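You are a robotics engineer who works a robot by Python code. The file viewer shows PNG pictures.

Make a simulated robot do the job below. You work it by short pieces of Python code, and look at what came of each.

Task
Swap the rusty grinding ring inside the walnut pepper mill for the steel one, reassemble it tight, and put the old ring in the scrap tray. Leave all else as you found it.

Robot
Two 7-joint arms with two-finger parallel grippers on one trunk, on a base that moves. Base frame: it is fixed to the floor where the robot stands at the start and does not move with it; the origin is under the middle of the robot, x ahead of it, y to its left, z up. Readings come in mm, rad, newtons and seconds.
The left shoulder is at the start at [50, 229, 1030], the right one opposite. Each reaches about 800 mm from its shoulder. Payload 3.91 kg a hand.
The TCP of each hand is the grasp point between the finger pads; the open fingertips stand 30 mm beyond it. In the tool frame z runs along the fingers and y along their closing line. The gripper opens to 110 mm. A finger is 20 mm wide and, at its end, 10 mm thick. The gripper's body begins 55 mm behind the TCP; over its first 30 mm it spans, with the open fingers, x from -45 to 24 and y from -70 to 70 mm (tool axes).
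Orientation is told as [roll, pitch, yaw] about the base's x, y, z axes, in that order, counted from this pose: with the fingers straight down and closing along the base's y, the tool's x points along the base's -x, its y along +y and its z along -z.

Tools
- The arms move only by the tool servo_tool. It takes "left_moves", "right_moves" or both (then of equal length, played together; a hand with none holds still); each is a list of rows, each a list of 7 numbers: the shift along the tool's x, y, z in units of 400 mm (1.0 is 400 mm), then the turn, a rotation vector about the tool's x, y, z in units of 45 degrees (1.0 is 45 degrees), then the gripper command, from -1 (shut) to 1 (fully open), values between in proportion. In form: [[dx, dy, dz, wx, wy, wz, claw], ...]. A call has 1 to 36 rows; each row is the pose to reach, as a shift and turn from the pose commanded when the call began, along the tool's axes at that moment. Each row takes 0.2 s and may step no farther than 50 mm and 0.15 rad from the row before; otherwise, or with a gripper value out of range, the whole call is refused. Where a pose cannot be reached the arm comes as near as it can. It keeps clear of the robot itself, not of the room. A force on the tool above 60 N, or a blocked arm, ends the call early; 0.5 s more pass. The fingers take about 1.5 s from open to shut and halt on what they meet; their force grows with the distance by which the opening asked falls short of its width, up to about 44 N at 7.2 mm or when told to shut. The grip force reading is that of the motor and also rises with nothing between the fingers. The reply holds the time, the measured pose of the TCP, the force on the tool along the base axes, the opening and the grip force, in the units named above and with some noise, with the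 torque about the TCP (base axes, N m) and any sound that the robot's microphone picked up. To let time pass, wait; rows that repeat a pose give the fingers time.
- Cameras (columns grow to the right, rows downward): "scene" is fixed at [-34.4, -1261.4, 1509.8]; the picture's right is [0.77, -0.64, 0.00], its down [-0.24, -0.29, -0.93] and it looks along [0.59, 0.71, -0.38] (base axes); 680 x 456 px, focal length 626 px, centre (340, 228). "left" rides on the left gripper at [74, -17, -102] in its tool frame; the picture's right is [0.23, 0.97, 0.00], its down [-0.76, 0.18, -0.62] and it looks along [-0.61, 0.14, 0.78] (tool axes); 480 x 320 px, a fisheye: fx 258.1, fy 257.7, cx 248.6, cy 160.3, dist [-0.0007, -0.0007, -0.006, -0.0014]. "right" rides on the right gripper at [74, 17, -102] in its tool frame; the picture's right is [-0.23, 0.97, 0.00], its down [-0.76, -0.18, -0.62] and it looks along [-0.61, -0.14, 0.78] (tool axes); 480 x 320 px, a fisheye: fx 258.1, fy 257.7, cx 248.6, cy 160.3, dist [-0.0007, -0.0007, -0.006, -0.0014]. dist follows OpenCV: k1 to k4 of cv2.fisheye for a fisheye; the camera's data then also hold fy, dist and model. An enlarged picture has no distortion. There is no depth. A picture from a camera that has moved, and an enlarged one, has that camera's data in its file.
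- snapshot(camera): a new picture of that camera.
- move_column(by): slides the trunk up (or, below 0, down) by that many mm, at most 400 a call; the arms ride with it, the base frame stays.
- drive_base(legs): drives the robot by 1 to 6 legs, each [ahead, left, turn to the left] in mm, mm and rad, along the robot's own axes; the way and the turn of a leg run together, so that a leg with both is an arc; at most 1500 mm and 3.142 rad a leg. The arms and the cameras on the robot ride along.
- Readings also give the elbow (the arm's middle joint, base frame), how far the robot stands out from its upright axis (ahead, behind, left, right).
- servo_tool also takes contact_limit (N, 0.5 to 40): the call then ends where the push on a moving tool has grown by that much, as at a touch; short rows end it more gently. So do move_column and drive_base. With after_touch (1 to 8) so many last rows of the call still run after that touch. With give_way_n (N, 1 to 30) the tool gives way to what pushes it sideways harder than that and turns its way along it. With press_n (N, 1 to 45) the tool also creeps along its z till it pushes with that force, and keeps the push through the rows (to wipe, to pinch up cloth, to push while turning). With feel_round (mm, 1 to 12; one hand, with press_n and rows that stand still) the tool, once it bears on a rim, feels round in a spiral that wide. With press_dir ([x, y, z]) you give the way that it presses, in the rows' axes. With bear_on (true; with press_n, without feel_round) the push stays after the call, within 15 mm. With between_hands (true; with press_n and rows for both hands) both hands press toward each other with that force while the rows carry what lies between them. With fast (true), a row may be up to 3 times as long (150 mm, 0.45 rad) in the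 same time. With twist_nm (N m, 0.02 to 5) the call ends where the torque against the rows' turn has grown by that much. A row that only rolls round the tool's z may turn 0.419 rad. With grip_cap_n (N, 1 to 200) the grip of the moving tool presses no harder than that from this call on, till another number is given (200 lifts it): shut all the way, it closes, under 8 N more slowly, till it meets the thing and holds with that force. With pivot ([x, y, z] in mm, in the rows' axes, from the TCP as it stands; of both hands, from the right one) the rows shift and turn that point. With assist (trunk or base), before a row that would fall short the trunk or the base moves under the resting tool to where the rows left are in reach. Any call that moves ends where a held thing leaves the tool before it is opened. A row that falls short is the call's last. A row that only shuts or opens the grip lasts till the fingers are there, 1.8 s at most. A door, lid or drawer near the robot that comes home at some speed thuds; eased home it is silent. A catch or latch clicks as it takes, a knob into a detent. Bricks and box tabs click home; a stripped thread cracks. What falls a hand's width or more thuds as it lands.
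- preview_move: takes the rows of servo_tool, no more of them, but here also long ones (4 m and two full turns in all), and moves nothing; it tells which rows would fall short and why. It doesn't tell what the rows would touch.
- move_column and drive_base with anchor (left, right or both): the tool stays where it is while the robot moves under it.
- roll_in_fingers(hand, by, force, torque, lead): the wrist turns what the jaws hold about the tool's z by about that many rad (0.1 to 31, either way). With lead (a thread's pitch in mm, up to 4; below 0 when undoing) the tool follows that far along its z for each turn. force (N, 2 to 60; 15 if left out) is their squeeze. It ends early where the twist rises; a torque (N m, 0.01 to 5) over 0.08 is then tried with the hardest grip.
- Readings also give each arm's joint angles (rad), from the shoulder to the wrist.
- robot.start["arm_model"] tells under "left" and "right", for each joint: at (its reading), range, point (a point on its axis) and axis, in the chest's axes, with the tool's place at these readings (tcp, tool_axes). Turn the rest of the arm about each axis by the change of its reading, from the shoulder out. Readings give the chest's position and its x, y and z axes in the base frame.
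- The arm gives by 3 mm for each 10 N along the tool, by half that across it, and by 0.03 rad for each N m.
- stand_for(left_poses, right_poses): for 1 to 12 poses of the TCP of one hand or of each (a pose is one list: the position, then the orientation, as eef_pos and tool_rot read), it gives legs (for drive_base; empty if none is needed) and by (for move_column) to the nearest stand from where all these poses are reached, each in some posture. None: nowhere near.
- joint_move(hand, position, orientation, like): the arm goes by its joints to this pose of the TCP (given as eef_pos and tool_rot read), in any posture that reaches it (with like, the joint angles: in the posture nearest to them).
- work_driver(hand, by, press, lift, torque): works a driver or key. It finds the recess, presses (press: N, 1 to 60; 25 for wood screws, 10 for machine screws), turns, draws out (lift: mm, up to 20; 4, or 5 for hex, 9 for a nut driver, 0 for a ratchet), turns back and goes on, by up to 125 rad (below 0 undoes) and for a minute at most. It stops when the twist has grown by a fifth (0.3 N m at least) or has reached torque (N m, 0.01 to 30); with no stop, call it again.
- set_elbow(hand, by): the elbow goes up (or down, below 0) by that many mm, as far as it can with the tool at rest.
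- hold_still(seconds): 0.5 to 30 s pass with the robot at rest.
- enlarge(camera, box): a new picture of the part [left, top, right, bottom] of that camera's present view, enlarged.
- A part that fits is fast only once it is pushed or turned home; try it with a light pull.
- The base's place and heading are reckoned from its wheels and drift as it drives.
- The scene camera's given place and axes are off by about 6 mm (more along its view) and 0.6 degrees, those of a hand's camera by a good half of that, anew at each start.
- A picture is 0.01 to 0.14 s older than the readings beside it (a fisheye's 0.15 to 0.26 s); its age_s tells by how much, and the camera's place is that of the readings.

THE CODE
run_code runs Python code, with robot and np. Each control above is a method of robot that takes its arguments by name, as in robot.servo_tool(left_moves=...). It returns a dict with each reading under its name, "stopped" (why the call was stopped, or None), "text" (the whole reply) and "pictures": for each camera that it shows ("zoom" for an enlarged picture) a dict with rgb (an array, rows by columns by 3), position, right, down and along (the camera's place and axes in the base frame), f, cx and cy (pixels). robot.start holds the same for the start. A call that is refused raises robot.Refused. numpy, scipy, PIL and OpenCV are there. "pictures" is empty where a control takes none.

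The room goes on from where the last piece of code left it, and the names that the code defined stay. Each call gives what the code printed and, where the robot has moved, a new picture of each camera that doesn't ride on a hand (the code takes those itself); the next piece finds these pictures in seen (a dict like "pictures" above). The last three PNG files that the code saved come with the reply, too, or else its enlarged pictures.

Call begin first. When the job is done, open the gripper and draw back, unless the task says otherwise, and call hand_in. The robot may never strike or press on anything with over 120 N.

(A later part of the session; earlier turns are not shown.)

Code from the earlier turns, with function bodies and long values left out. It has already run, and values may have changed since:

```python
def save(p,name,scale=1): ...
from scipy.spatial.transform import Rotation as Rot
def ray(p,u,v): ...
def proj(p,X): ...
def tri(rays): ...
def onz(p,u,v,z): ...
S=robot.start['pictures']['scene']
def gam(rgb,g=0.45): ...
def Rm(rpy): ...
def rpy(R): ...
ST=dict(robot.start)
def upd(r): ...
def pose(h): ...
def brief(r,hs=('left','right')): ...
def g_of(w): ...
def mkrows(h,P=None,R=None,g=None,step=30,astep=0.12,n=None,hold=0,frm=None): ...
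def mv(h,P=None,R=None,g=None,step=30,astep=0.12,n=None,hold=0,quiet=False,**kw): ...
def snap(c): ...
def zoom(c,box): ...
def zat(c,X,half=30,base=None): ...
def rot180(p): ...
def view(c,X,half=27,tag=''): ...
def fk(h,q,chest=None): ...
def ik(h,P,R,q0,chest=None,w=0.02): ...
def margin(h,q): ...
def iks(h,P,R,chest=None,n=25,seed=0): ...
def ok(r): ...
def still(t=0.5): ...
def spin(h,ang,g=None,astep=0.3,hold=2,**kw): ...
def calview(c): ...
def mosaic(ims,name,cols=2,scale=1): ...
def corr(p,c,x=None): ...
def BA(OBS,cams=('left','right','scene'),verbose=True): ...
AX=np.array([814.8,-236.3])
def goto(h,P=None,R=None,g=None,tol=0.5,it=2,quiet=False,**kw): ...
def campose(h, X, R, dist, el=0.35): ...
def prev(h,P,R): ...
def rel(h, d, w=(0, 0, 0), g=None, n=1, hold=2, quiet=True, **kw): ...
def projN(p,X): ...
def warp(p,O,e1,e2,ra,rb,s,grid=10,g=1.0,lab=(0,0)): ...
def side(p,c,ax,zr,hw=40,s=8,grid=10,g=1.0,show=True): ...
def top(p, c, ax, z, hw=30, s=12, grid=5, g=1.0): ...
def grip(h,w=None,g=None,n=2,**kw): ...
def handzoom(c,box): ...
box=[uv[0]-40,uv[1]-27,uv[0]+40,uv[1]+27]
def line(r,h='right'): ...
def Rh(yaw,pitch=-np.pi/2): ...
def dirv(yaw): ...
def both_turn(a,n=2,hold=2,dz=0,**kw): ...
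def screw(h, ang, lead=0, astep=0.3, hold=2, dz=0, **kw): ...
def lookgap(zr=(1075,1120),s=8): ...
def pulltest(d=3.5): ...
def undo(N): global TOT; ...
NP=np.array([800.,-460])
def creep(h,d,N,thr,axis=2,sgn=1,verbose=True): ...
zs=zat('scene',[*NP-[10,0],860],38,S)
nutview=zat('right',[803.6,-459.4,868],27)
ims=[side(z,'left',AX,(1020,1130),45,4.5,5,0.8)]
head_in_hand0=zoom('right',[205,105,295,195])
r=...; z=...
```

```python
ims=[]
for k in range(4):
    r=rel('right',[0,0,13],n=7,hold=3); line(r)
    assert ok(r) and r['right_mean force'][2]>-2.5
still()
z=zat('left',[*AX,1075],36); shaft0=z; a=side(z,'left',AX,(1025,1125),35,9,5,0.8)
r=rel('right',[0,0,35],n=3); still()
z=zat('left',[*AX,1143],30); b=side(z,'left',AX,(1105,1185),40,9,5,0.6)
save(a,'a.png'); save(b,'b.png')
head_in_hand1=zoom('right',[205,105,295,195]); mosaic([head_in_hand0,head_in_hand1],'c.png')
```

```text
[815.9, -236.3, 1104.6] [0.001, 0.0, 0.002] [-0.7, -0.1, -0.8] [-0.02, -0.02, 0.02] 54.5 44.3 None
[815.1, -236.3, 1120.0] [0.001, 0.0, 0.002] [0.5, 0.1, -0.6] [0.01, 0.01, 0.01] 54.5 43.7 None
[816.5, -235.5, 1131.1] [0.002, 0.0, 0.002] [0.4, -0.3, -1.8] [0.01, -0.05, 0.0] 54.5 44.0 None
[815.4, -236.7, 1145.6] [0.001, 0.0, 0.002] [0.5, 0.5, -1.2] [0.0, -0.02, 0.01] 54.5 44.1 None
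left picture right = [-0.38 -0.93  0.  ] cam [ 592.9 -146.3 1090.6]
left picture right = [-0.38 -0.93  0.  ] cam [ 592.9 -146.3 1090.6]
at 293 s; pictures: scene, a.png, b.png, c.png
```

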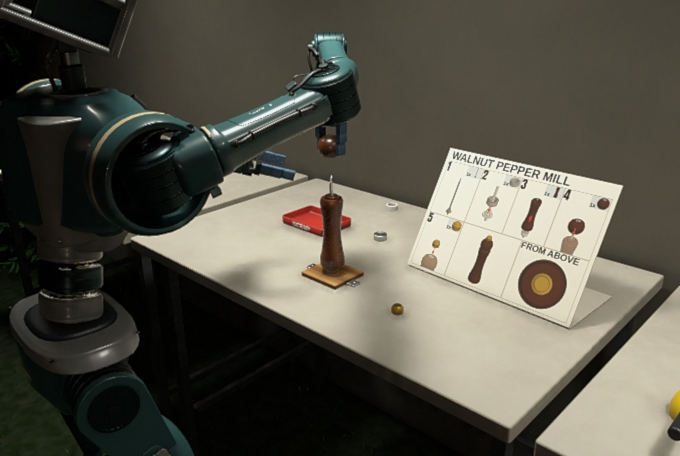

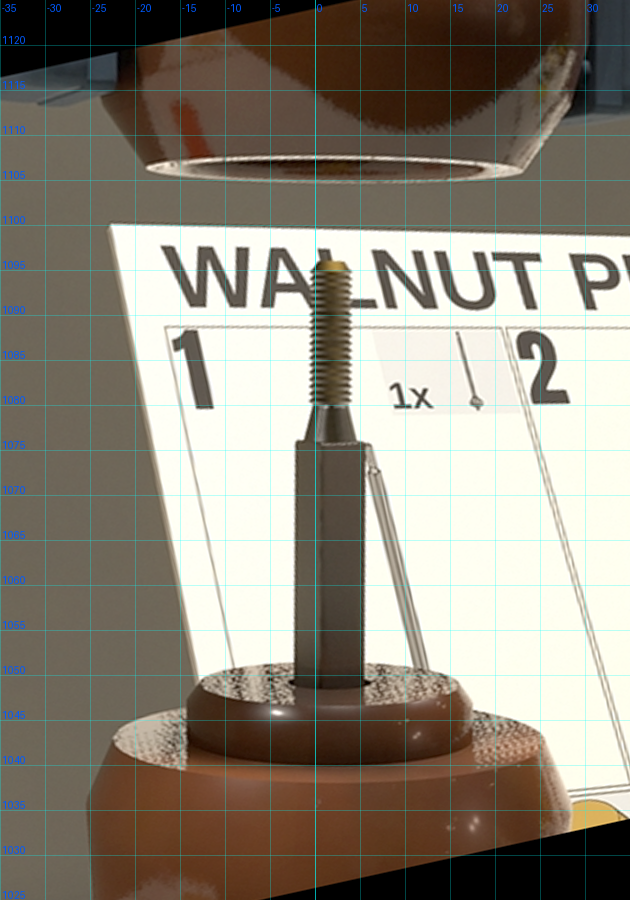

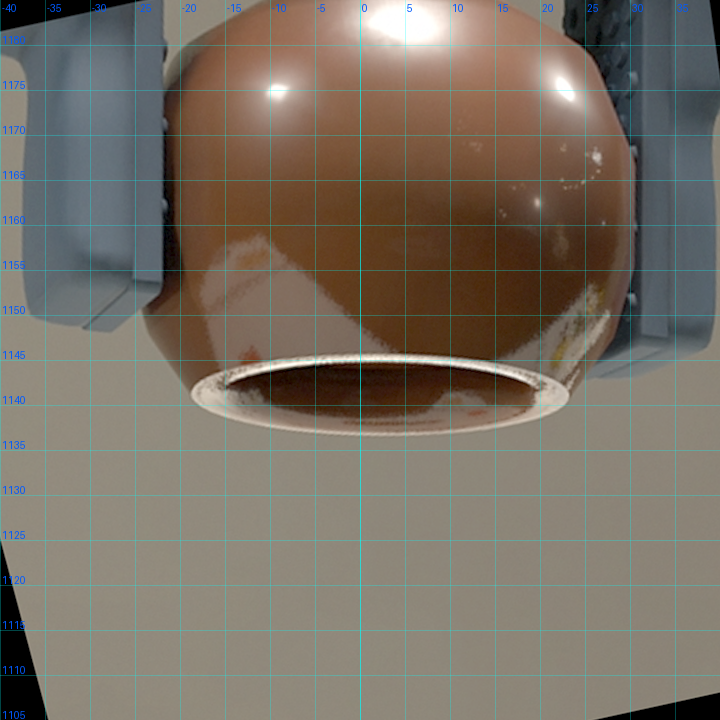

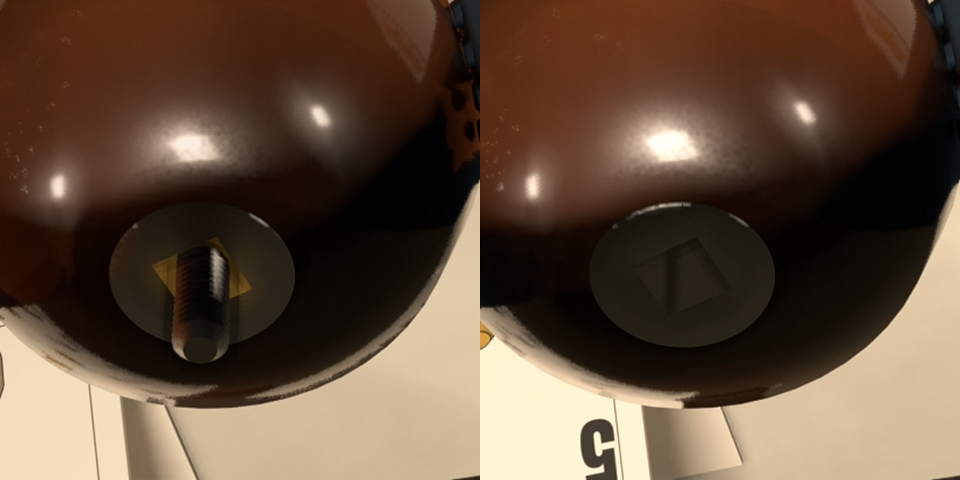

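```python
HP=np.array([880.,-400])
r=goto('right',[*HP,1175],Rm([0,0,0]),it=0); assert ok(r)
r=goto('right',[*HP,905],Rm([0,0,0]),it=0); assert ok(r)
r=goto('right',[*HP,895],Rm([0,0,0]),it=0,step=4); assert ok(r)
hit=creep('right',[0,0,-1.2],10,1.0)
print(hit)
zs=zat('scene',[*HP-[10,0],870],38,S); save(zs,'a.png')
```

```text
t 295.0 stopped: None
  right pos [880.9, -401.1, 1174.5] rot [0.001, 0.0, 0.002] F [0.8, -0.1, -1.0] T [0.02, 0.02, 0.01] w 54.5 gf 43.8
  > right joints allow a turn about the tool's z of: [5.76, -0.349]
t 297.4 stopped: None
  right pos [877.3, -397.9, 900.2] rot [0.001, 0.002, -0.005] F [0.0, -0.4, -0.1] T [0.0, -0.03, 0.01] w 54.5 gf 44.4
  > right joints allow a turn about the tool's z of: [5.585, -0.349]
t 298.3 stopped: None
  right pos [879.7, -400.8, 898.4] rot [0.0, 0.002, 0.005] F [0.4, 0.2, -1.1] T [0.02, -0.01, -0.03] w 54.5 gf 43.9
  > right joints allow a turn about the tool's z of: [5.585, -0.349]
[881.4, -400.5, 897.7] [-0.41  0.29 -0.28] [0.0, 0.0, 0.0] 54.5
[881.5, -400.5, 897.8] [-0.32  0.15 -0.33] [0.01, 0.0, -0.03] 54.5
[881.0, -401.2, 896.3] [-0.34  0.   -1.02] [0.02, 0.02, 0.03] 54.5
[882.3, -399.8, 895.4] [ 0.09  0.26 -0.54] [0.01, -0.01, -0.02] 54.5
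[880.9, -400.3, 894.4] [-0.01  0.05 -0.51] [0.01, 0.01, -0.03] 54.5
[882.1, -400.5, 893.0] [-0.07 -0.08 -0.62] [0.04, -0.02, 0.06] 54.5
[881.8, -400.3, 891.2] [ 0.28 -0.17 -0.62] [0.01, -0.01, -0.03] 54.5
[881.0, -400.9, 890.9] [-0.19  0.03 -0.91] [0.02, -0.03, 0.01] 54.5
[881.1, -401.2, 888.1] [ 0.07 -0.05 -0.56] [-0.03, -0.01, -0.01] 54.5
[881.0, -401.4, 887.8] [ 0.04 -0.05 -0.82] [0.0, -0.02, -0.04] 54.5
False
at 307 s; pictures: scene, a.png
```

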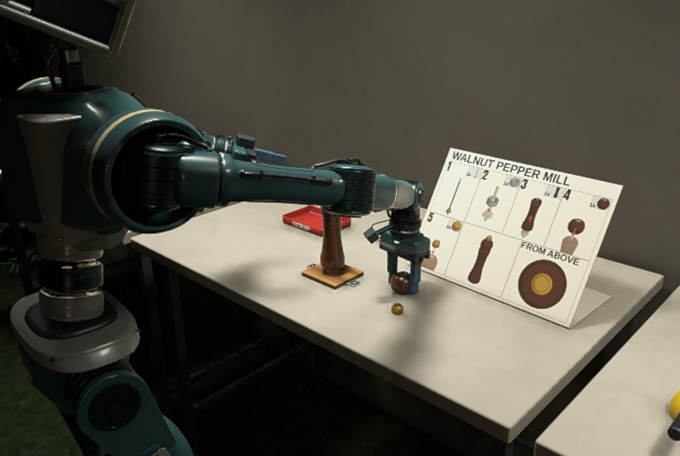

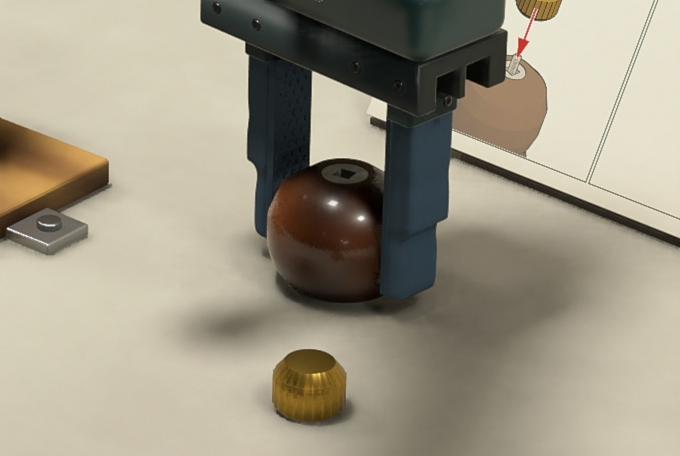

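```python
hit=creep('right',[0,0,-1.0],6,0.8); assert hit
HEADSET=pose('right')
r=grip('right',72); line(r)
r=rel('right',[0,0,60],n=5); still()
headview=zat('right',[881,-401,892],27); save(top(headview,'right',[881,-401],893,30,12,5,0.8),'a.png')
r=goto('right',[800,-480,1100],Rm([0,0,0]),it=0)
print(ST['right_joint angles'])
for yaw in (0.3,0.6,0.9):
  for roll in (0,np.pi):
    R=Rh(yaw)@Rot.from_rotvec([0,0,roll]).as_matrix()
    print('yaw',yaw,'roll',roll)
    for q in iks('right',np.r_[AX,975],R,n=10)[:3]:
        q2,e,a=ik('right',np.r_[AX,1230],R,q)
        print('    ',q,round(margin('right',q),2),fk('right',q)[2][3],'| up',q2,round(e,1),round(margin('right',q2),2))
```

```text
[881.6, -399.5, 887.1] [-0.16  0.31 -0.74] [0.01, 0.02, 0.03] 54.5
[881.7, -399.8, 886.9] [-0.25 -0.53  1.16] [-0.06, -0.01, -0.01] 54.5
[881.4, -399.3, 885.4] [-0.001, 0.0, 0.005] [0.2, 0.9, -0.1] [-0.01, 0.0, -0.01] 71.6 0.1 None
t 313.9 stopped: None
  right pos [798.7, -479.7, 1100.1] rot [-0.002, -0.006, -0.005] F [0.8, 0.4, 0.3] T [0.03, 0.01, -0.01] w 71.6 gf 0.0
  > right joints allow a turn about the tool's z of: [5.411, -0.524]
[1.765, 0.864, -1.7, 1.517, -1.45, 1.592, -2.48]
yaw 0.3 roll 0
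     [ 0.16  0.2  -0.64  1.74  2.25  0.41 -2.03] 0.6 [ 396.95 -475.1   940.71] | up [ 0.5  -0.09 -0.48  2.12  2.86  1.07 -2.86] 5.4 0.0
     [ 0.13  0.16 -0.58  1.74 -0.85 -0.37  1.02] 0.56 [ 388.29 -462.55  937.17] | up [ 0.67  0.2  -0.62  2.13 -0.13 -1.13  0.57] 0.0 0.38
     [ 0.91  0.54 -1.64  1.74  2.32  1.05 -1.25] 0.54 [ 549.98 -565.59 1069.1 ] | up [ 0.51 -0.07 -0.5   2.12  2.86  1.08 -2.82] 5.4 0.0
yaw 0.3 roll 3.141592653589793
     [ 0.73  0.53 -1.42  1.74 -0.88 -0.94 -1.37] 0.77 [ 520.54 -564.3  1036.27] | up [ 1.24  0.59 -1.25  2.13 -0.07 -1.2  -1.84] 0.0 0.38
     [ 0.62  0.51 -1.27  1.74 -0.91 -0.85 -1.46] 0.77 [ 499.73 -558.71 1015.44] | up [ 1.13  0.56 -1.14  2.13 -0.08 -1.19 -1.95] 0.0 0.38
     [ 0.44  0.44 -1.04  1.74 -0.95 -0.71 -1.61] 0.77 [ 463.68 -540.53  983.66] | up [ 0.97  0.48 -0.96  2.13 -0.1  -1.17 -2.13] 0.0 0.38
yaw 0.6 roll 0
     [ 0.32  0.45 -0.79  1.72 -0.71 -0.19  1.25] 0.79 [ 436.82 -547.23  974.54] | up [ 1.01  0.66 -0.96  2.11  0.2  -0.76  0.95] 0.0 0.41
     [ 1.13  0.63 -1.89  1.72  2.13  0.82 -0.88] 0.67 [ 568.03 -589.52 1122.64] | up [ 2.1   0.64 -2.22  2.11  2.86  0.8  -0.89] 0.1 0.0
     [ 0.03 -0.15 -0.11  1.72  1.07 -0.54 -1.17] 0.25 [ 361.74 -375.68  935.22] | up [ 0.46 -0.4  -0.04  2.11  0.37 -1.2  -0.5 ] 0.0 0.0
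yaw 0.6 roll 3.141592653589793
     [ 0.81  0.65 -1.47  1.72 -1.07 -0.59 -1.09] 0.79 [ 522.35 -596.56 1064.36] | up [ 1.57  0.79 -1.61  2.11 -0.05 -0.73 -1.53] 0.0 0.41
     [ 0.62  0.62 -1.22  1.72 -1.07 -0.45 -1.24] 0.79 [ 492.72 -588.55 1030.48] | up [ 1.4   0.78 -1.41  2.11  0.02 -0.73 -1.72] 0.0 0.41
     [ 0.29  0.42 -0.74  1.72 -0.57 -0.16 -2.07] 0.79 [ 430.45 -539.96  968.94] | up [ 0.93  0.61 -0.87  2.11  0.24 -0.78 -2.31] 0.0 0.41
yaw 0.9 roll 0
     [ 1.02  0.7  -1.69  1.6   1.43  0.45 -0.3 ] 0.88 [ 545.78 -608.22 1108.51] | up [ 1.02  0.75 -0.93  1.98  0.86 -0.4   0.4 ] 0.0 0.53
     [ 0.32  0.42 -0.61  1.6  -1.24  0.33  1.78] 0.82 [ 439.13 -540.15  972.33] | up [ 0.64  0.28 -0.33  1.98 -2.17  0.89  2.95] 0.0 0.05
     [ 0.3   0.39 -0.56  1.6  -1.31  0.37  1.81] 0.79 [ 434.67 -532.31  967.39] | up [ 0.63  0.26 -0.31  1.98 -2.17  0.91  2.93] 0.0 0.07
yaw 0.9 roll 3.141592653589793
     [ 0.4   0.51 -0.76  1.6  -0.94  0.22 -1.56] 0.91 [ 455.05 -563.31  990.69] | up [ 0.66  0.33 -0.37  1.98 -2.16  0.85 -0.16] 0.0 0.53
     [ 0.47  0.57 -0.88  1.6  -0.53  0.17 -1.9 ] 0.91 [ 467.71 -577.47 1005.94] | up [ 0.66  0.33 -0.38  1.98 -2.16  0.84 -0.15] 0.1 0.53
     [ 0.41  0.51 -0.77  1.6  -0.92  0.22 -1.58] 0.91 [ 455.76 -564.19  991.53] | up [ 0.66  0.33 -0.37  1.98 -2.16  0.84 -0.15] 0.0 0.53
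at 314 s; pictures: scene, a.png
```

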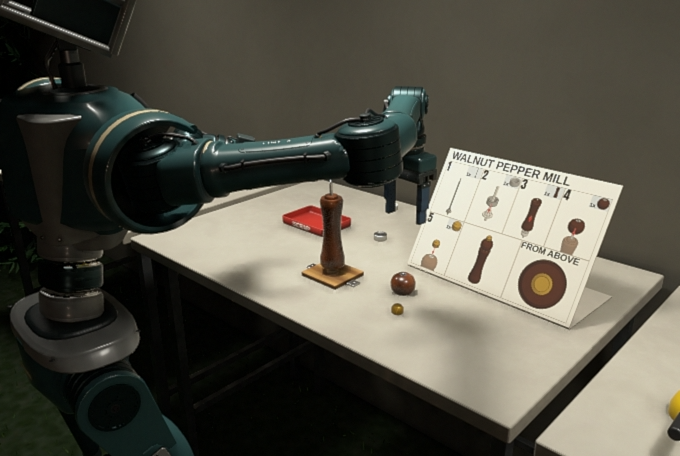

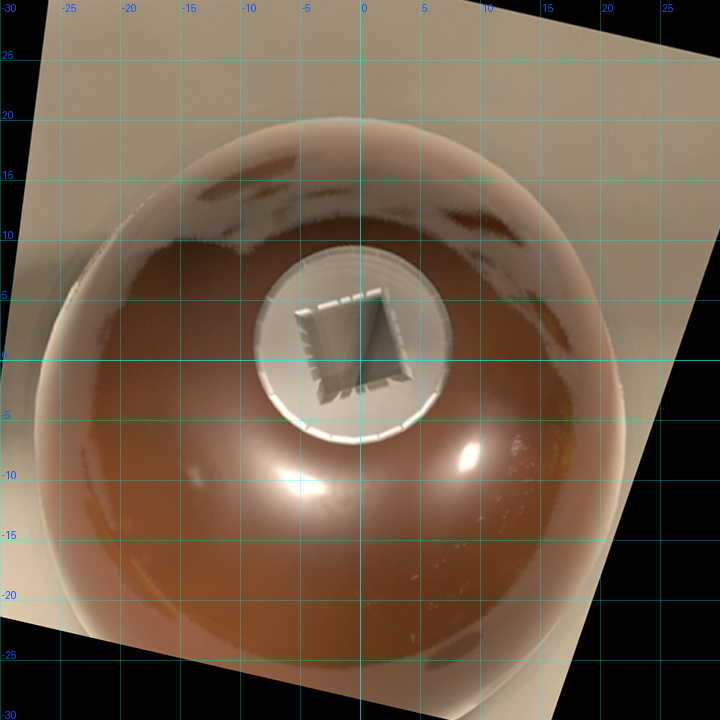

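```python
RZ=Rot.from_rotvec([0,0,np.pi]).as_matrix()
YR=0.4
P=np.array([760,-540,1150.]); R=Rh(0.2)@RZ
q,e,a=ik('right',P,R,np.array([1.2,1.1,-1.4,2.2,-0.6,-0.9,-1.5])); print(q,e,a,fk('right',q)[2][3])
q0=np.array(ST['right_joint angles'])
for t in np.linspace(0,1,8): print(fk('right',q0+(q-q0)*t)[0],fk('right',q0+(q-q0)*t)[2][5])
print(rpy(R), np.abs(Rm(rpy(R))-R).max())
```

```text
[ 1.14  1.63 -1.5   2.25 -0.75 -0.54 -0.96] 0.026081349366339178 0.00022800459594982515 [ 335.26 -736.11 1241.59]
[ 797.68 -479.61 1099.78] [ 796.55 -479.58 1289.77]
[ 796.13 -449.05 1073.51] [ 774.33 -502.83 1254.43]
[ 793.52 -425.36 1067.73] [ 747.28 -523.44 1223.75]
[ 791.94 -415.32 1077.53] [ 716.36 -541.12 1198.21]
[ 791.02 -422.78 1096.27] [ 682.54 -555.6  1178.07]
[ 788.13 -448.22 1117.42] [ 646.84 -566.64 1163.44]
[ 779.22 -488.99 1136.11] [ 610.27 -574.04 1154.21]
[ 760.01 -539.98 1150.01] [ 573.77 -577.64 1150.1 ]
solution.py:74: UserWarning: Gimbal lock detected. Setting third angle to zero since it is not possible to uniquely determine all angles.
[2.94 1.57 0.  ] 3.3306690738754696e-16
at 314 s; pictures: none, as the robot has not moved
```

```python
import warnings; warnings.filterwarnings('ignore')
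r=upd(robot.joint_move(hand='right',position=[float(x) for x in P],orientation=[float(x) for x in rpy(R)],like=[float(x) for x in q])); brief(r,('right',)); print(r['right_joint angles'],r['right_elbow'])
RV2=Rh(-0.85,-1.1); PV2=campose('left',[*AX,885],RV2,300,0.3); print(PV2); prev('left',PV2,RV2)
print(ik('left',PV2,RV2,np.array(ST['left_joint angles'])))
```

```text
t 317.2 stopped: None
  right pos [759.9, -540.9, 1149.7] rot [-1.016, 1.57, 2.327] F [0.0, 0.3, 0.3] T [0.0, 0.02, -0.01] w 71.6 gf 0.1
[1.127, 1.639, -1.491, 2.251, -0.752, -0.536, -0.96] [333.9, -733.3, 1240.6]
[ 701.65 -108.56  955.58]
every row is in reach
(array([ 0.53,  0.94, -1.11,  2.14,  0.42, -0.45,  0.51]), np.float64(0.02678971798729245), np.float64(0.000285648654762454))
at 317 s; pictures: scene
```

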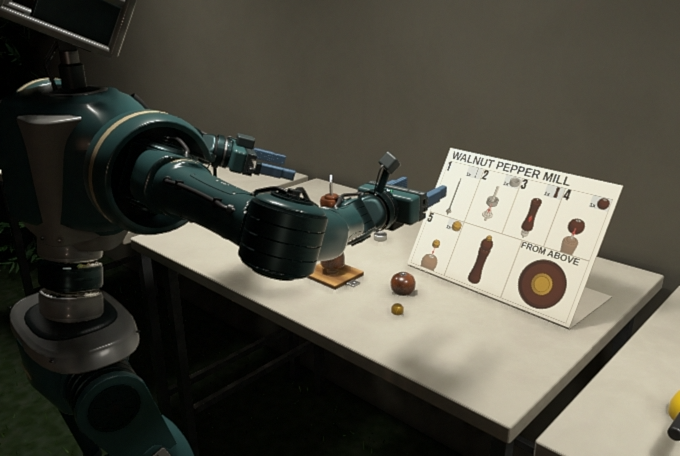

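```python
PV2=campose('left',[*AX,885],RV2,320,0.3)
r=goto('left',PV2,RV2,it=0); print(ST['left_joint angles'],ST['left_elbow']); assert ok(r)
RB=Rh(YR)@RZ
r=goto('right',np.r_[AX,1100]-130*dirv(YR)+[0,-60,0],RB,g=g_of(80),it=0); assert ok(r)
r=goto('right',np.r_[AX,978]-100*dirv(YR),RB,it=0); print(ST['right_joint angles'],ST['right_elbow'])
still()
f=snap('right'); save(f,'a.png',2)
fl=snap('left'); save(rot180(fl),'b.png',2)
z=zat('left',[*AX,900],50,fl); foot0=z; save(side(z,'left',AX,(840,990),50,6,5,0.8),'c.png')
```

```text
t 319.1 stopped: None
  left pos [690.5, -96.1, 957.7] rot [0.003, -1.101, -0.854] F [0.0, -0.4, -1.2] T [-0.01, 0.02, 0.04] w 109.9 gf 0.0
  > left joints allow a turn about the tool's z of: [5.236, -3.84]
[0.393, 0.965, -0.97, 2.182, 0.492, -0.466, 0.389] [411.5, 279.5, 1069.0]
t 321.1 stopped: None
  right pos [696.3, -348.8, 1100.8] rot [2.313, 1.567, -0.435] F [-0.3, 0.3, 0.6] T [-0.01, -0.02, -0.01] w 79.4 gf 0.1
  > right joints allow a turn about the tool's z of: [6.283, -1.745]
t 322.6 stopped: None
  right pos [722.0, -274.4, 976.2] rot [-1.543, 1.567, 2.004] F [-0.8, 0.9, 0.5] T [-0.01, 0.01, -0.03] w 79.4 gf 0.0
  > right joints allow a turn about the tool's z of: [6.283, -2.094]
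[0.763, 0.787, -1.656, 2.063, -0.997, -1.047, -1.26] [495.6, -631.8, 1068.4]
left picture right = [-0.71 -0.71  0.  ] cam [596.  -16.4 937.6]
at 323 s; pictures: scene, a.png, b.png, c.png
```

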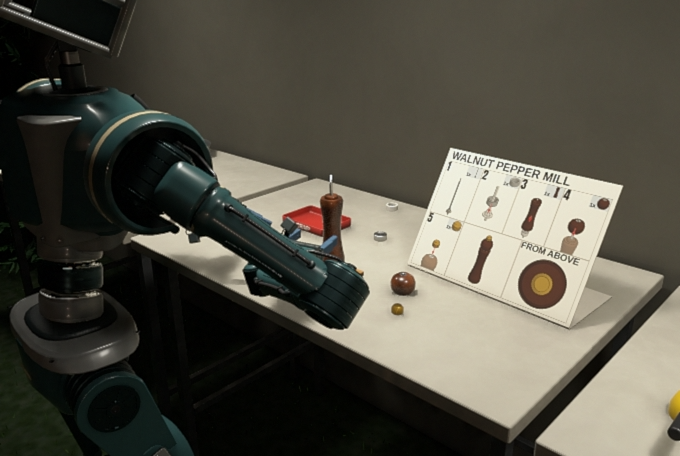

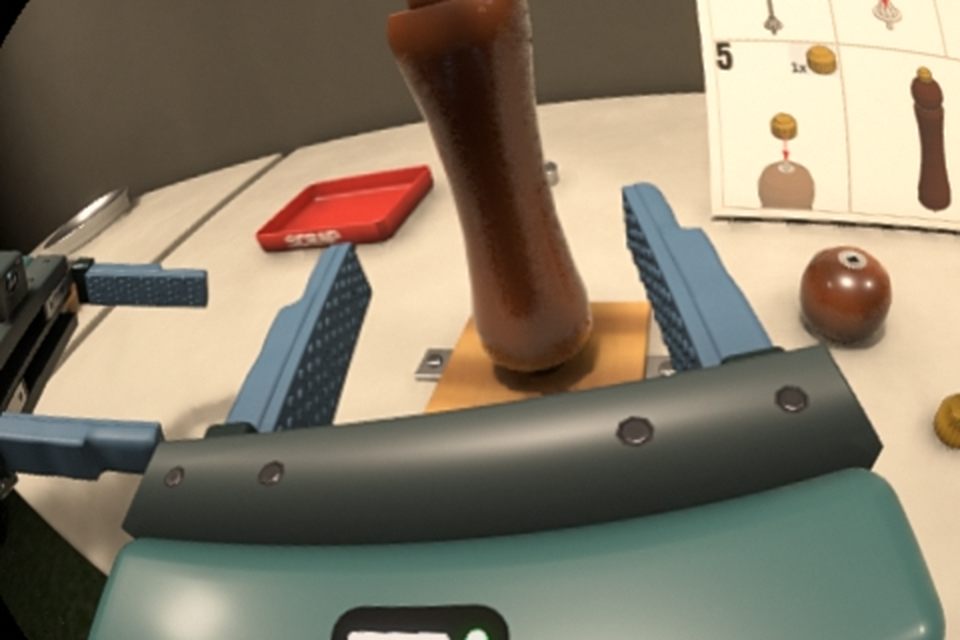

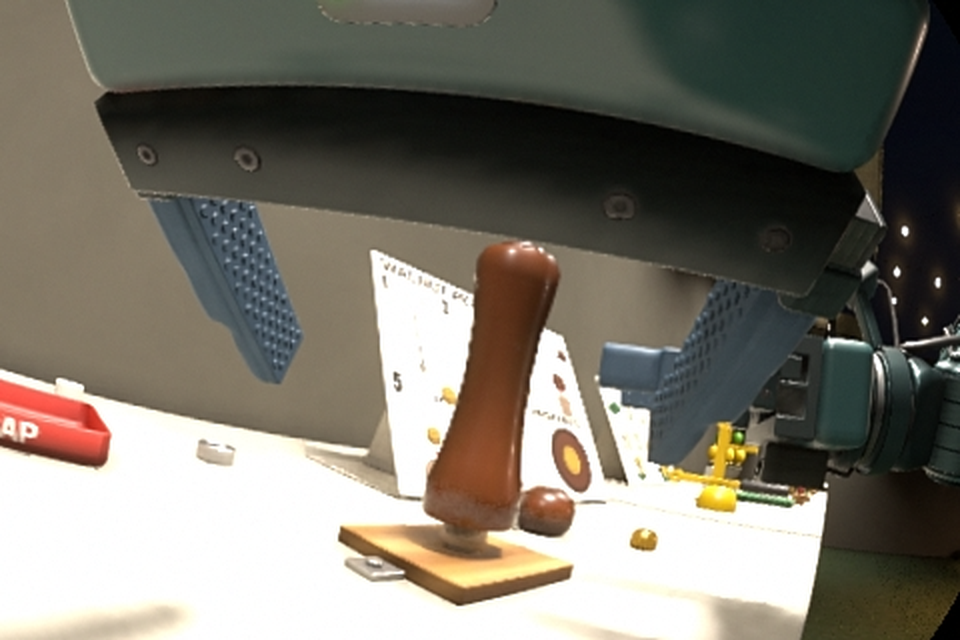

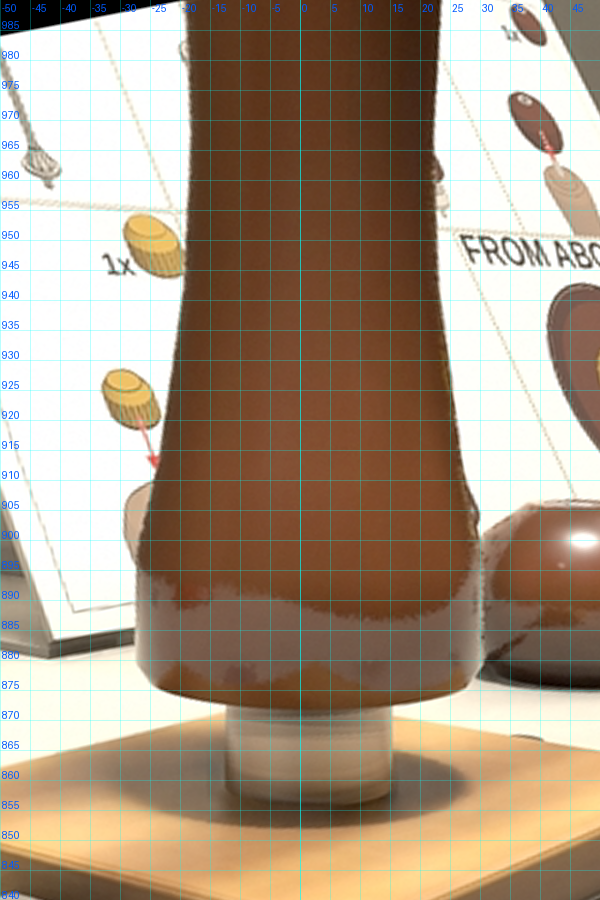

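```python
r=goto('right',np.r_[AX,969]-40*dirv(YR),RB,it=0,step=15); assert ok(r)
r=goto('right',np.r_[AX,969],RB,it=2,step=8,tol=0.9); assert ok(r)
grip('right',50); still()
def lookfoot(zr=(850,990),s=4,hw=45,half=50,zc=None):
    z=zat('left',[*AX,zc or (zr[0]+zr[1])/2],half); return side(z,'left',AX,zr,hw,s,5,0.8,show=False)
ims=[lookfoot()]
r=grip('right',g=-1,n=4); line(r); print(r['right_mean force']); BODYPOSE=pose('right'); ims.append(lookfoot())
body_in_hand0=snap('right')
r=rel('right',[0,0,6],n=6,hold=4); line(r); print(r['right_mean force']); ims.append(lookfoot())
mosaic(ims,'a.png',3)
```

```text
t 324.6 stopped: None
  right pos [776.5, -251.3, 970.5] rot [2.573, 1.566, -0.162] F [0.1, 0.0, -0.2] T [0.0, -0.03, 0.01] w 79.4 gf 0.0
  > right joints allow a turn about the tool's z of: [6.283, -2.269]
t 327.8 stopped: None
  right pos [815.9, -237.8, 968.5] rot [2.678, 1.566, -0.062] F [0.8, 0.2, -0.7] T [0.02, -0.02, -0.02] w 79.4 gf 0.0
  > right joints allow a turn about the tool's z of: [5.76, -2.269]
[815.8, -237.7, 968.5] [2.545, 1.566, -0.193] [-0.4, 0.1, 0.5] [-0.05, 0.01, -0.02] 42.5 43.9 None
[0.07, 0.15, 0.07]
[814.7, -237.6, 974.9] [2.629, 1.566, -0.111] [-0.2, 0.8, -1.5] [0.0, 0.02, 0.03] 42.5 43.6 None
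[-0.13, 0.21, -1.44]
at 333 s; pictures: scene, a.png
```

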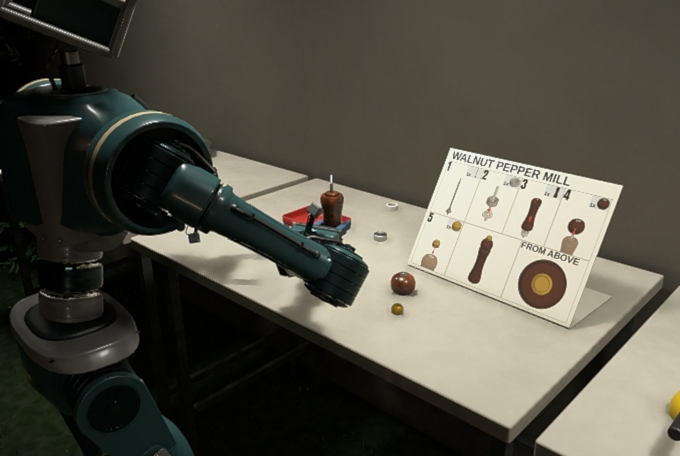

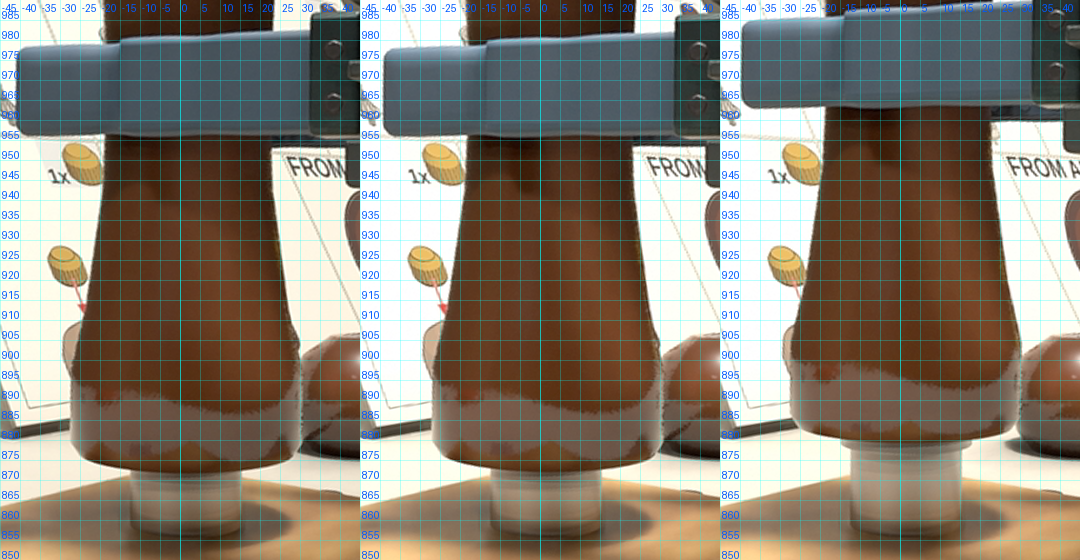

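```python
ims=[]
for k in range(3):
    r=rel('right',[0,0,10],n=6,hold=4); line(r); print(r['right_mean force']); ims.append(lookfoot((850,940),6,35,30))
    if r['right_mean force'][2]<-4: break
mosaic(ims,'a.png',3)
```

```text
[817.3, -234.8, 983.9] [2.619, 1.566, -0.121] [-0.5, -0.5, -2.3] [0.01, 0.01, -0.01] 42.5 43.6 None
[-0.31, 0.27, -1.63]
[813.9, -236.5, 994.6] [2.63, 1.565, -0.107] [-0.1, 0.3, -1.9] [-0.02, -0.01, -0.01] 42.5 44.0 None
[0.02, 0.11, -1.46]
[815.3, -238.1, 1005.8] [2.607, 1.565, -0.134] [0.2, 0.8, -1.9] [0.03, 0.0, 0.01] 42.5 43.8 None
[-0.08, 0.14, -1.43]
at 339 s; pictures: scene, a.png
```

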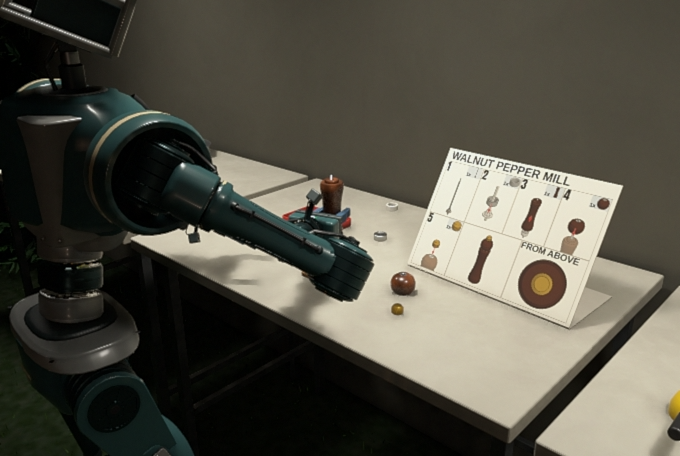

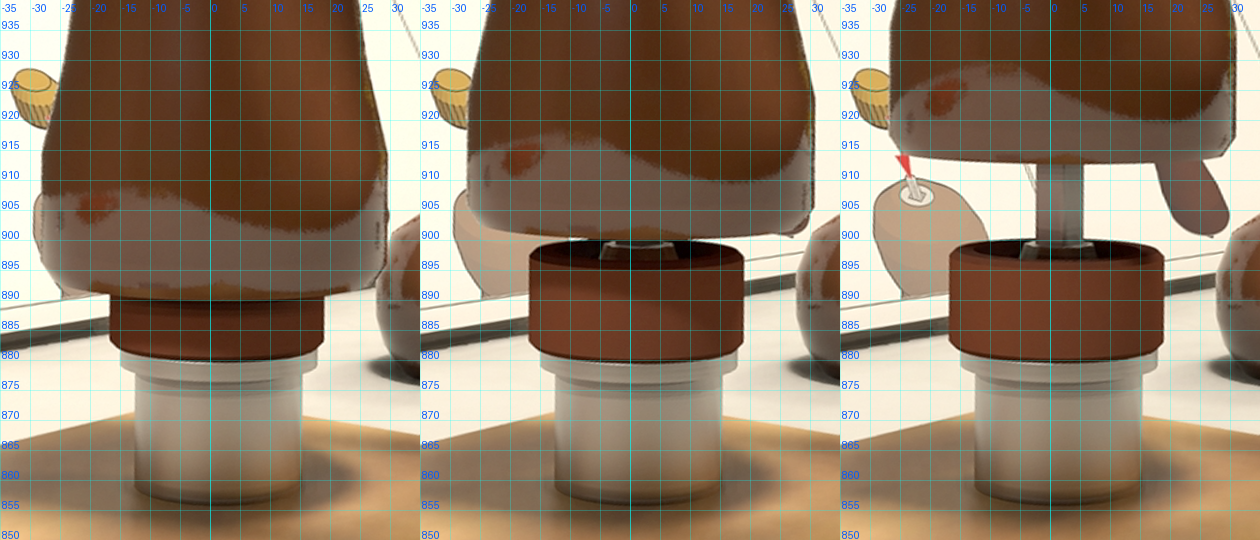

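```python
for k in range(7):
    r=rel('right',[0,0,25],n=8,hold=3); print(r['right_eef_pos'],r['right_mean force'],r['right_torque'],r['right_elbow'])
    if r['right_mean force'][2]<-3.5 or not ok(r): break
a=lookfoot((850,940),6,35,30)
RV3=Rh(-0.85,-1.2); PV3=campose('left',[*AX,1085],RV3,300,0.35); print(PV3)
r=goto('left',PV3,RV3,it=0); still()
z=zat('left',[*AX,1100],36); b=side(z,'left',AX,(1040,1160),45,6,5,0.8)
mosaic([a,b],'a.png',2)
```

```text
[815.7, -237.5, 1030.0] [0.14, 0.41, -1.53] [0.0, -0.03, -0.02] [550.2, -594.2, 1093.6]
[815.9, -235.3, 1054.5] [0.13, -0.03, -1.48] [0.0, -0.01, 0.01] [554.8, -595.1, 1102.5]
[815.8, -234.8, 1080.1] [-0.11, -0.25, -1.44] [-0.01, 0.02, 0.0] [557.8, -596.0, 1115.1]
[813.8, -235.3, 1104.2] [-0.01, 0.03, -1.3] [0.03, 0.0, 0.01] [561.2, -603.4, 1127.0]
[815.6, -236.0, 1129.8] [-0.07, -0.05, -1.31] [0.01, -0.01, 0.01] [565.3, -601.0, 1139.9]
[815.4, -237.2, 1154.9] [0.14, 0.27, -1.45] [0.02, -0.01, 0.03] [572.2, -602.0, 1159.5]
[816.5, -236.6, 1180.1] [0.14, -0.2, -1.35] [0.0, 0.02, 0.01] [579.6, -605.5, 1175.8]
[ 695.1  -105.39 1123.23]
t 357.2 stopped: None
  left pos [695.9, -103.3, 1124.5] rot [-0.018, -1.198, -0.832] F [-0.5, -1.3, 0.4] T [-0.02, 0.02, -0.01] w 109.9 gf 0.0
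  > left joints allow a turn about the tool's z of: [5.061, -3.316]
left picture right = [-0.7  -0.71  0.  ] cam [ 601.9  -25.2 1091.4]
at 358 s; pictures: scene, a.png
```

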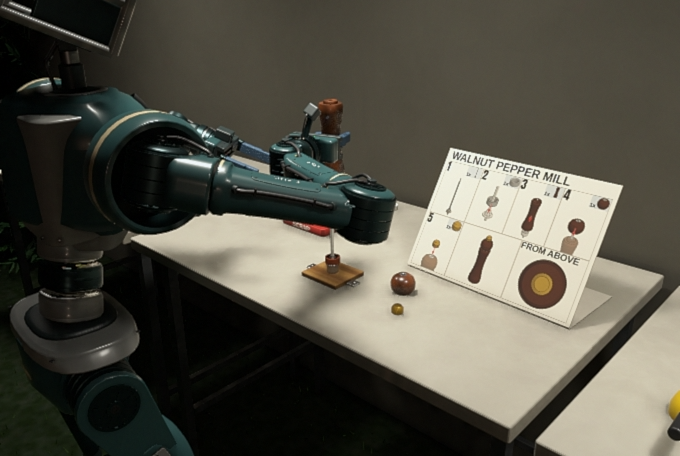

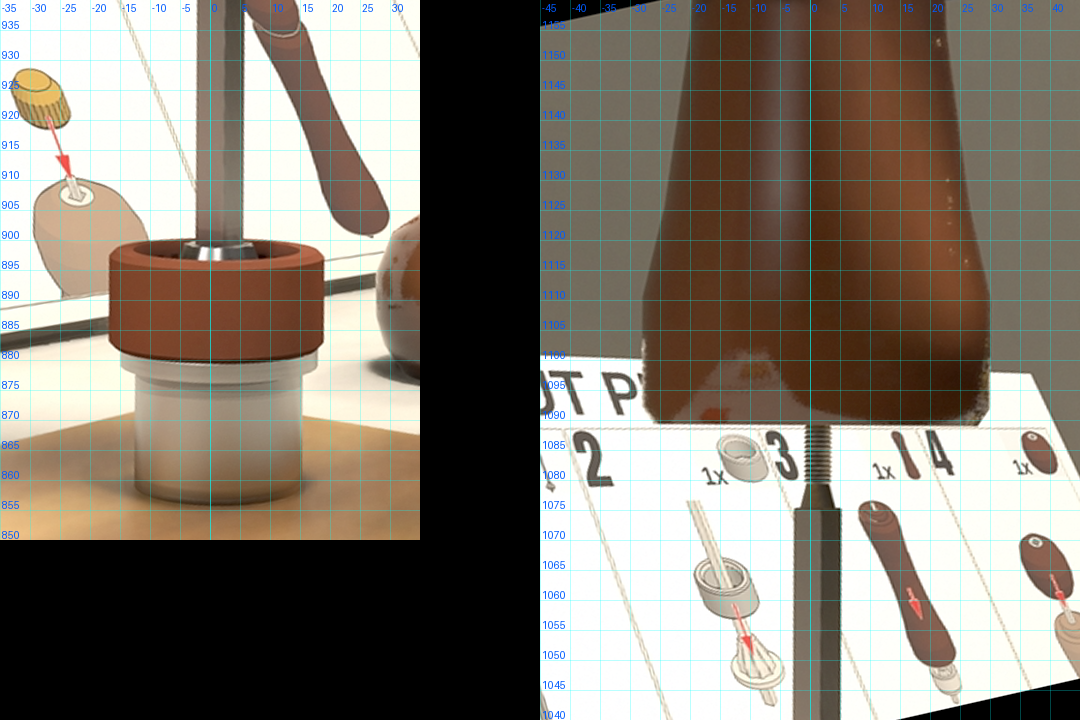

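```python
r=rel('right',[0,0,30],n=8,hold=3); line(r); BODYTOP=pose('right')
z=zat('left',[*AX,1100],36); a=side(z,'left',AX,(1040,1160),45,6,5,0.8)
r=rel('right',[0,0,70],n=5,hold=3); line(r); print(r['right_joint angles'],r['right_elbow'])
f=snap('left'); z=zat('left',[*AX,1189],27,f); save(gam(rot180(z),0.6),'b.png',1.5); save(a,'a.png')
save(rot180(f),'c.png',1.5)
```

```text
[816.7, -235.6, 1209.5] [2.669, 1.565, -0.07] [-0.2, -0.1, -0.9] [0.0, 0.0, -0.01] 42.5 43.7 None
left picture right = [-0.7  -0.71  0.  ] cam [ 601.9  -25.2 1091.4]
[816.9, -236.8, 1280.2] [2.667, 1.565, -0.072] [-0.4, -0.1, -1.4] [0.0, 0.01, 0.01] 42.5 43.9 None
[1.518, 0.677, -1.375, 2.121, 0.136, -1.056, -1.754] [589.1, -600.9, 1231.6]
at 362 s; pictures: scene, b.png, a.png, c.png
```

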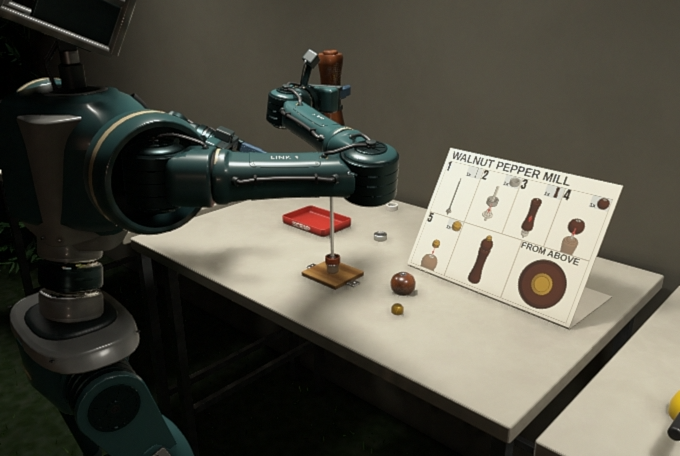

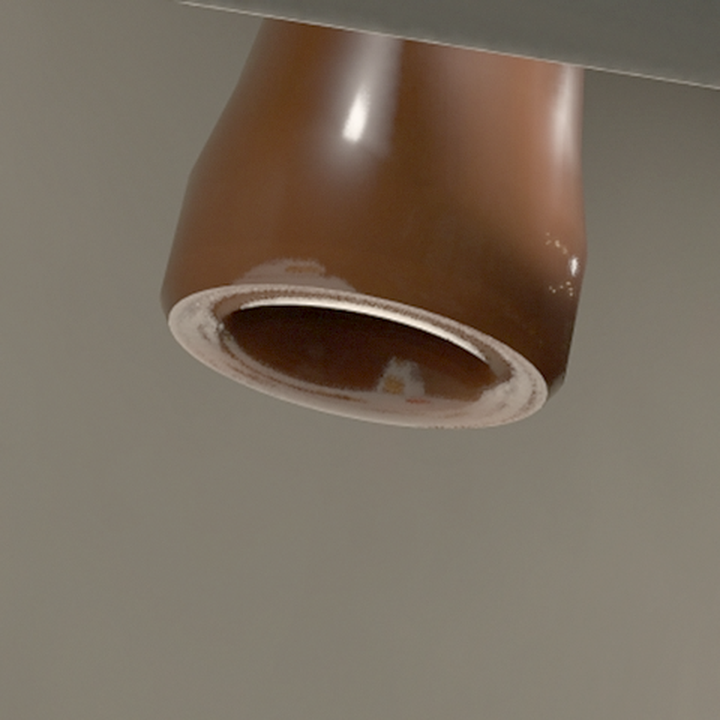

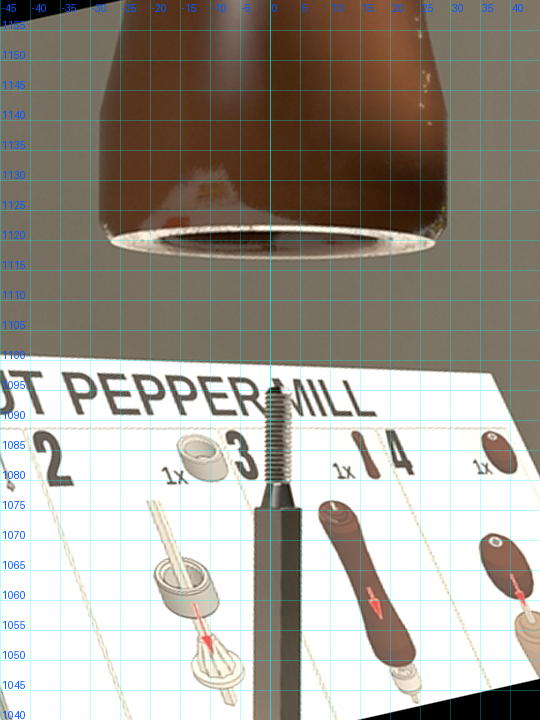

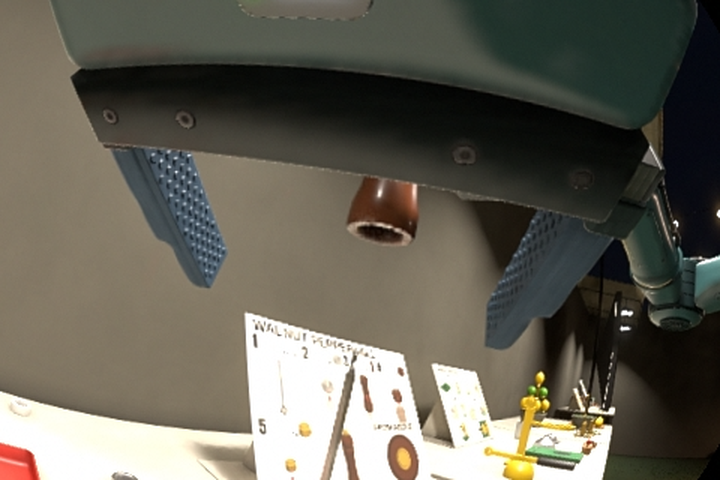

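```python
r=goto('right',[790,-520,1330],Rh(0.1)@RZ,it=0,step=20); print(ST['right_joint angles'],ST['right_elbow'])
AL=np.radians(55)
def Rring(yaw): return Rm([0,-AL,yaw])@RZ
def ringTCP(xy,zb,yaw,lift=1.5,back=2.0):
    R=Rring(yaw); corner=np.r_[xy,zb+lift]+back*dirv(yaw)
    return corner-R@np.array([-10,0,30.])
print(ST['left_joint angles'])
for ch in (1238,1110):
  chest=[280,-197,ch]; print('chest',ch)
  for name,xy,zb,yaw in [('shaft',AX,883,-0.6),('shafttop',AX,1120,-0.6),('tray',[985,40],853,-0.1),('steel',[1047,-152],850,-0.3)]:
    P=ringTCP(xy,zb,yaw); print(name,P)
    for q in iks('left',P,Rring(yaw),chest,n=8)[:2]: print('     ',q,round(margin('left',q),2),fk('left',q,chest)[2][3])
```

```text
t 365.5 stopped: None
  right pos [790.8, -519.7, 1330.6] rot [-0.032, 1.565, -3.072] F [0.1, -1.4, -0.9] T [0.0, 0.02, 0.02] w 42.5 gf 43.2
  > right joints allow a turn about the tool's z of: [5.061, -1.047]
[1.583, 1.463, -1.236, 2.225, 0.538, -0.745, -1.988] [384.5, -732.3, 1247.2]
[0.724, 1.026, -0.841, 2.416, 0.787, -0.721, 0.508]
chest 1238
shaft [ 800.9  -226.79  909.9 ]
      [ 1.21  0.38 -1.83  1.65  0.14 -0.73 -1.73] 0.73 [ 601.05  131.97 1128.22]
      [ 1.55  0.2  -2.29  1.65  0.04 -0.7  -1.14] 0.28 [ 633.81   83.38 1217.68]
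shafttop [ 800.9  -226.79 1146.9 ]
      [ 1.42  0.44 -1.34  1.91 -2.39  1.13  0.93] 0.48 [ 612.74  150.1  1198.02]
      [ 1.12  0.32 -1.    1.91 -2.51  1.33  0.68] 0.35 [ 600.89  117.76 1116.48]
tray [968.25  41.68 879.9 ]
      [ 1.24  0.54 -1.85  1.06  0.27 -0.4  -1.63] 0.71 [ 584.96  178.49 1142.32]
      [ 0.92  0.53 -1.21  1.06 -2.77  0.49  0.88] 0.09 [ 550.88  175.5  1075.64]
steel [1030.91 -147.02  876.9 ]
chest 1110
shaft [ 800.9  -226.79  909.9 ]
      [ 1.05  0.42 -1.28  1.87 -2.68  1.05  0.85] 0.18 [582.33 143.95 970.75]
      [ 0.84  0.34 -1.03  1.87 -2.74  1.14  0.62] 0.13 [556.88 120.19 919.18]
shafttop [ 800.9  -226.79 1146.9 ]
      [ 2.17  0.42 -1.81  1.8  -1.81  0.82  1.03] 0.72 [ 569.59  143.27 1270.89]
      [ 1.87  0.44 -1.45  1.8  -1.97  1.09  0.92] 0.72 [ 603.02  147.74 1197.2 ]
tray [968.25  41.68 879.9 ]
      [ 1.32  0.71 -1.56  1.35  0.63 -0.65 -2.13] 0.87 [ 567.88  220.17 1048.94]
      [ 1.29  0.7  -1.52  1.35 -2.51  0.67  0.98] 0.35 [ 566.39  220.02 1042.93]
steel [1030.91 -147.02  876.9 ]
      [ 1.17  0.08 -1.07  0.74 -2.52  0.65  0.42] 0.35 [618.    41.97 998.97]
      [ 1.16  0.07 -1.04  0.74  0.61 -0.66 -2.73] 0.27 [617.07  40.46 996.46]
at 365 s; pictures: scene
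```

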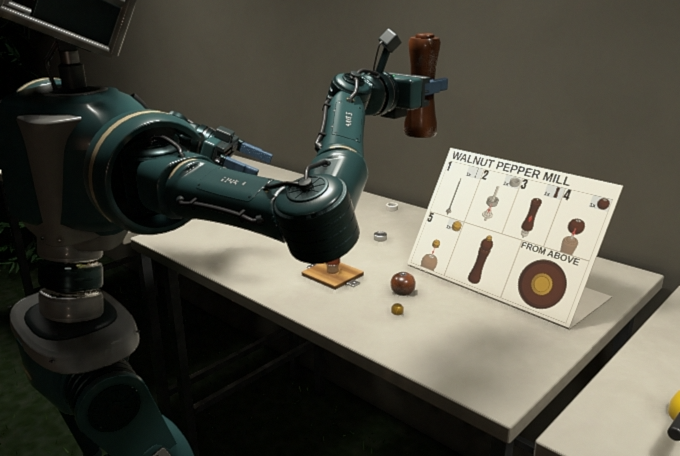

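```python
r=goto('right',[770,-470,1600],Rh(0.2)@RZ,it=0,step=20); print(ST['right_joint angles'],ST['right_elbow'])
r=goto('left',[690,-60,1200],Rh(-0.6,-AL),it=0); assert ok(r)
r=spin('left',np.pi,astep=0.25); line(r,'left'); print(ST['left_joint angles'],ST['left_elbow'])
r=upd(robot.move_column(by=-110)); brief(r); print(r['left_joint angles'],r['right_elbow'],r['stands out'],r['chest position'])
```

```text
t 368.8 stopped: None
  right pos [769.6, -469.9, 1598.9] rot [-1.875, 1.57, 1.464] F [0.6, -0.3, -1.8] T [0.02, 0.03, 0.0] w 42.5 gf 43.5
  > right joints allow a turn about the tool's z of: [6.283, -0.349]
[2.171, 0.935, -1.066, 1.637, 1.178, -1.183, -2.557] [492.5, -664.9, 1356.2]
t 369.9 stopped: None
  left pos [688.5, -59.6, 1199.8] rot [0.002, -0.963, -0.604] F [-0.5, -0.6, 0.0] T [0.04, 0.01, -0.01] w 109.9 gf 0.1
  > left joints allow a turn about the tool's z of: [3.84, -2.793]
[687.8, -59.8, 1201.5] [-0.009, 0.963, 2.534] [1.1, 0.4, 0.0] [0.03, 0.0, -0.01] 109.9 0.1 None
[1.435, 1.117, -1.101, 2.463, 1.134, -1.129, -2.325] [479.3, 305.0, 1224.9]
t 374.9 stopped: None
  left pos [688.1, -60.3, 1090.6] rot [-0.009, 0.964, 2.536] F [0.8, -0.1, 0.2] T [0.0, -0.01, 0.03] w 109.9 gf 0.1
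  right pos [770.8, -469.8, 1489.2] rot [-1.955, 1.57, 1.384] F [0.0, 0.8, -0.6] T [-0.02, 0.0, 0.03] w 42.5 gf 44.3
[1.435, 1.122, -1.108, 2.464, 1.129, -1.122, -2.321] [490.4, -664.7, 1254.0] [523.0, 295.0, 564.0, 540.0] [280.3, -197.7, 1131.4]
at 375 s; pictures: scene
```

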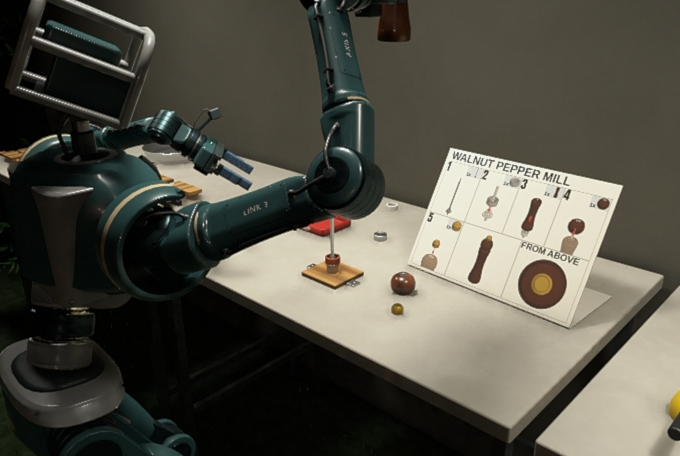

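```python
r=upd(robot.set_elbow(hand='right',by=130)); line(r); print(r['right_elbow'],r['right_joint angles'])
YG=-0.6; RG=Rring(YG); PG=ringTCP(AX,883,YG)
Ppre=PG-70*dirv(YG)+[0,0,25]; prev('left',Ppre,RG)
r=goto('left',Ppre,RG,g=g_of(60),it=1); print(ST['left_joint angles'],ST['left_elbow']); still()
f=snap('left'); save(f,'a.png',2); LV1=dict(full=f,z=zat('left',[*AX,880],50,f),pose=pose('left')); save(LV1['z'],'b.png',2)
```

```text
[770.2, -469.8, 1488.6] [-1.598, 1.566, 1.742] [0.1, 0.3, -0.5] [-0.01, 0.02, 0.02] 42.5 43.6 None
[384.3, -661.6, 1325.2] [2.948, 0.918, -2.154, 1.637, 1.548, -0.719, -2.44]
every row is in reach
t 379.5 stopped: None
  left pos [742.7, -185.8, 935.7] rot [0.005, 0.959, 2.538] F [0.2, 0.2, -0.7] T [0.02, 0.02, 0.0] w 59.9 gf 0.1
  > left joints allow a turn about the tool's z of: [2.269, -3.316]
[1.122, 0.62, -1.405, 2.147, 0.433, -1.08, -2.117] [568.2, 197.6, 1018.9]
at 380 s; pictures: scene, a.png, b.png
```

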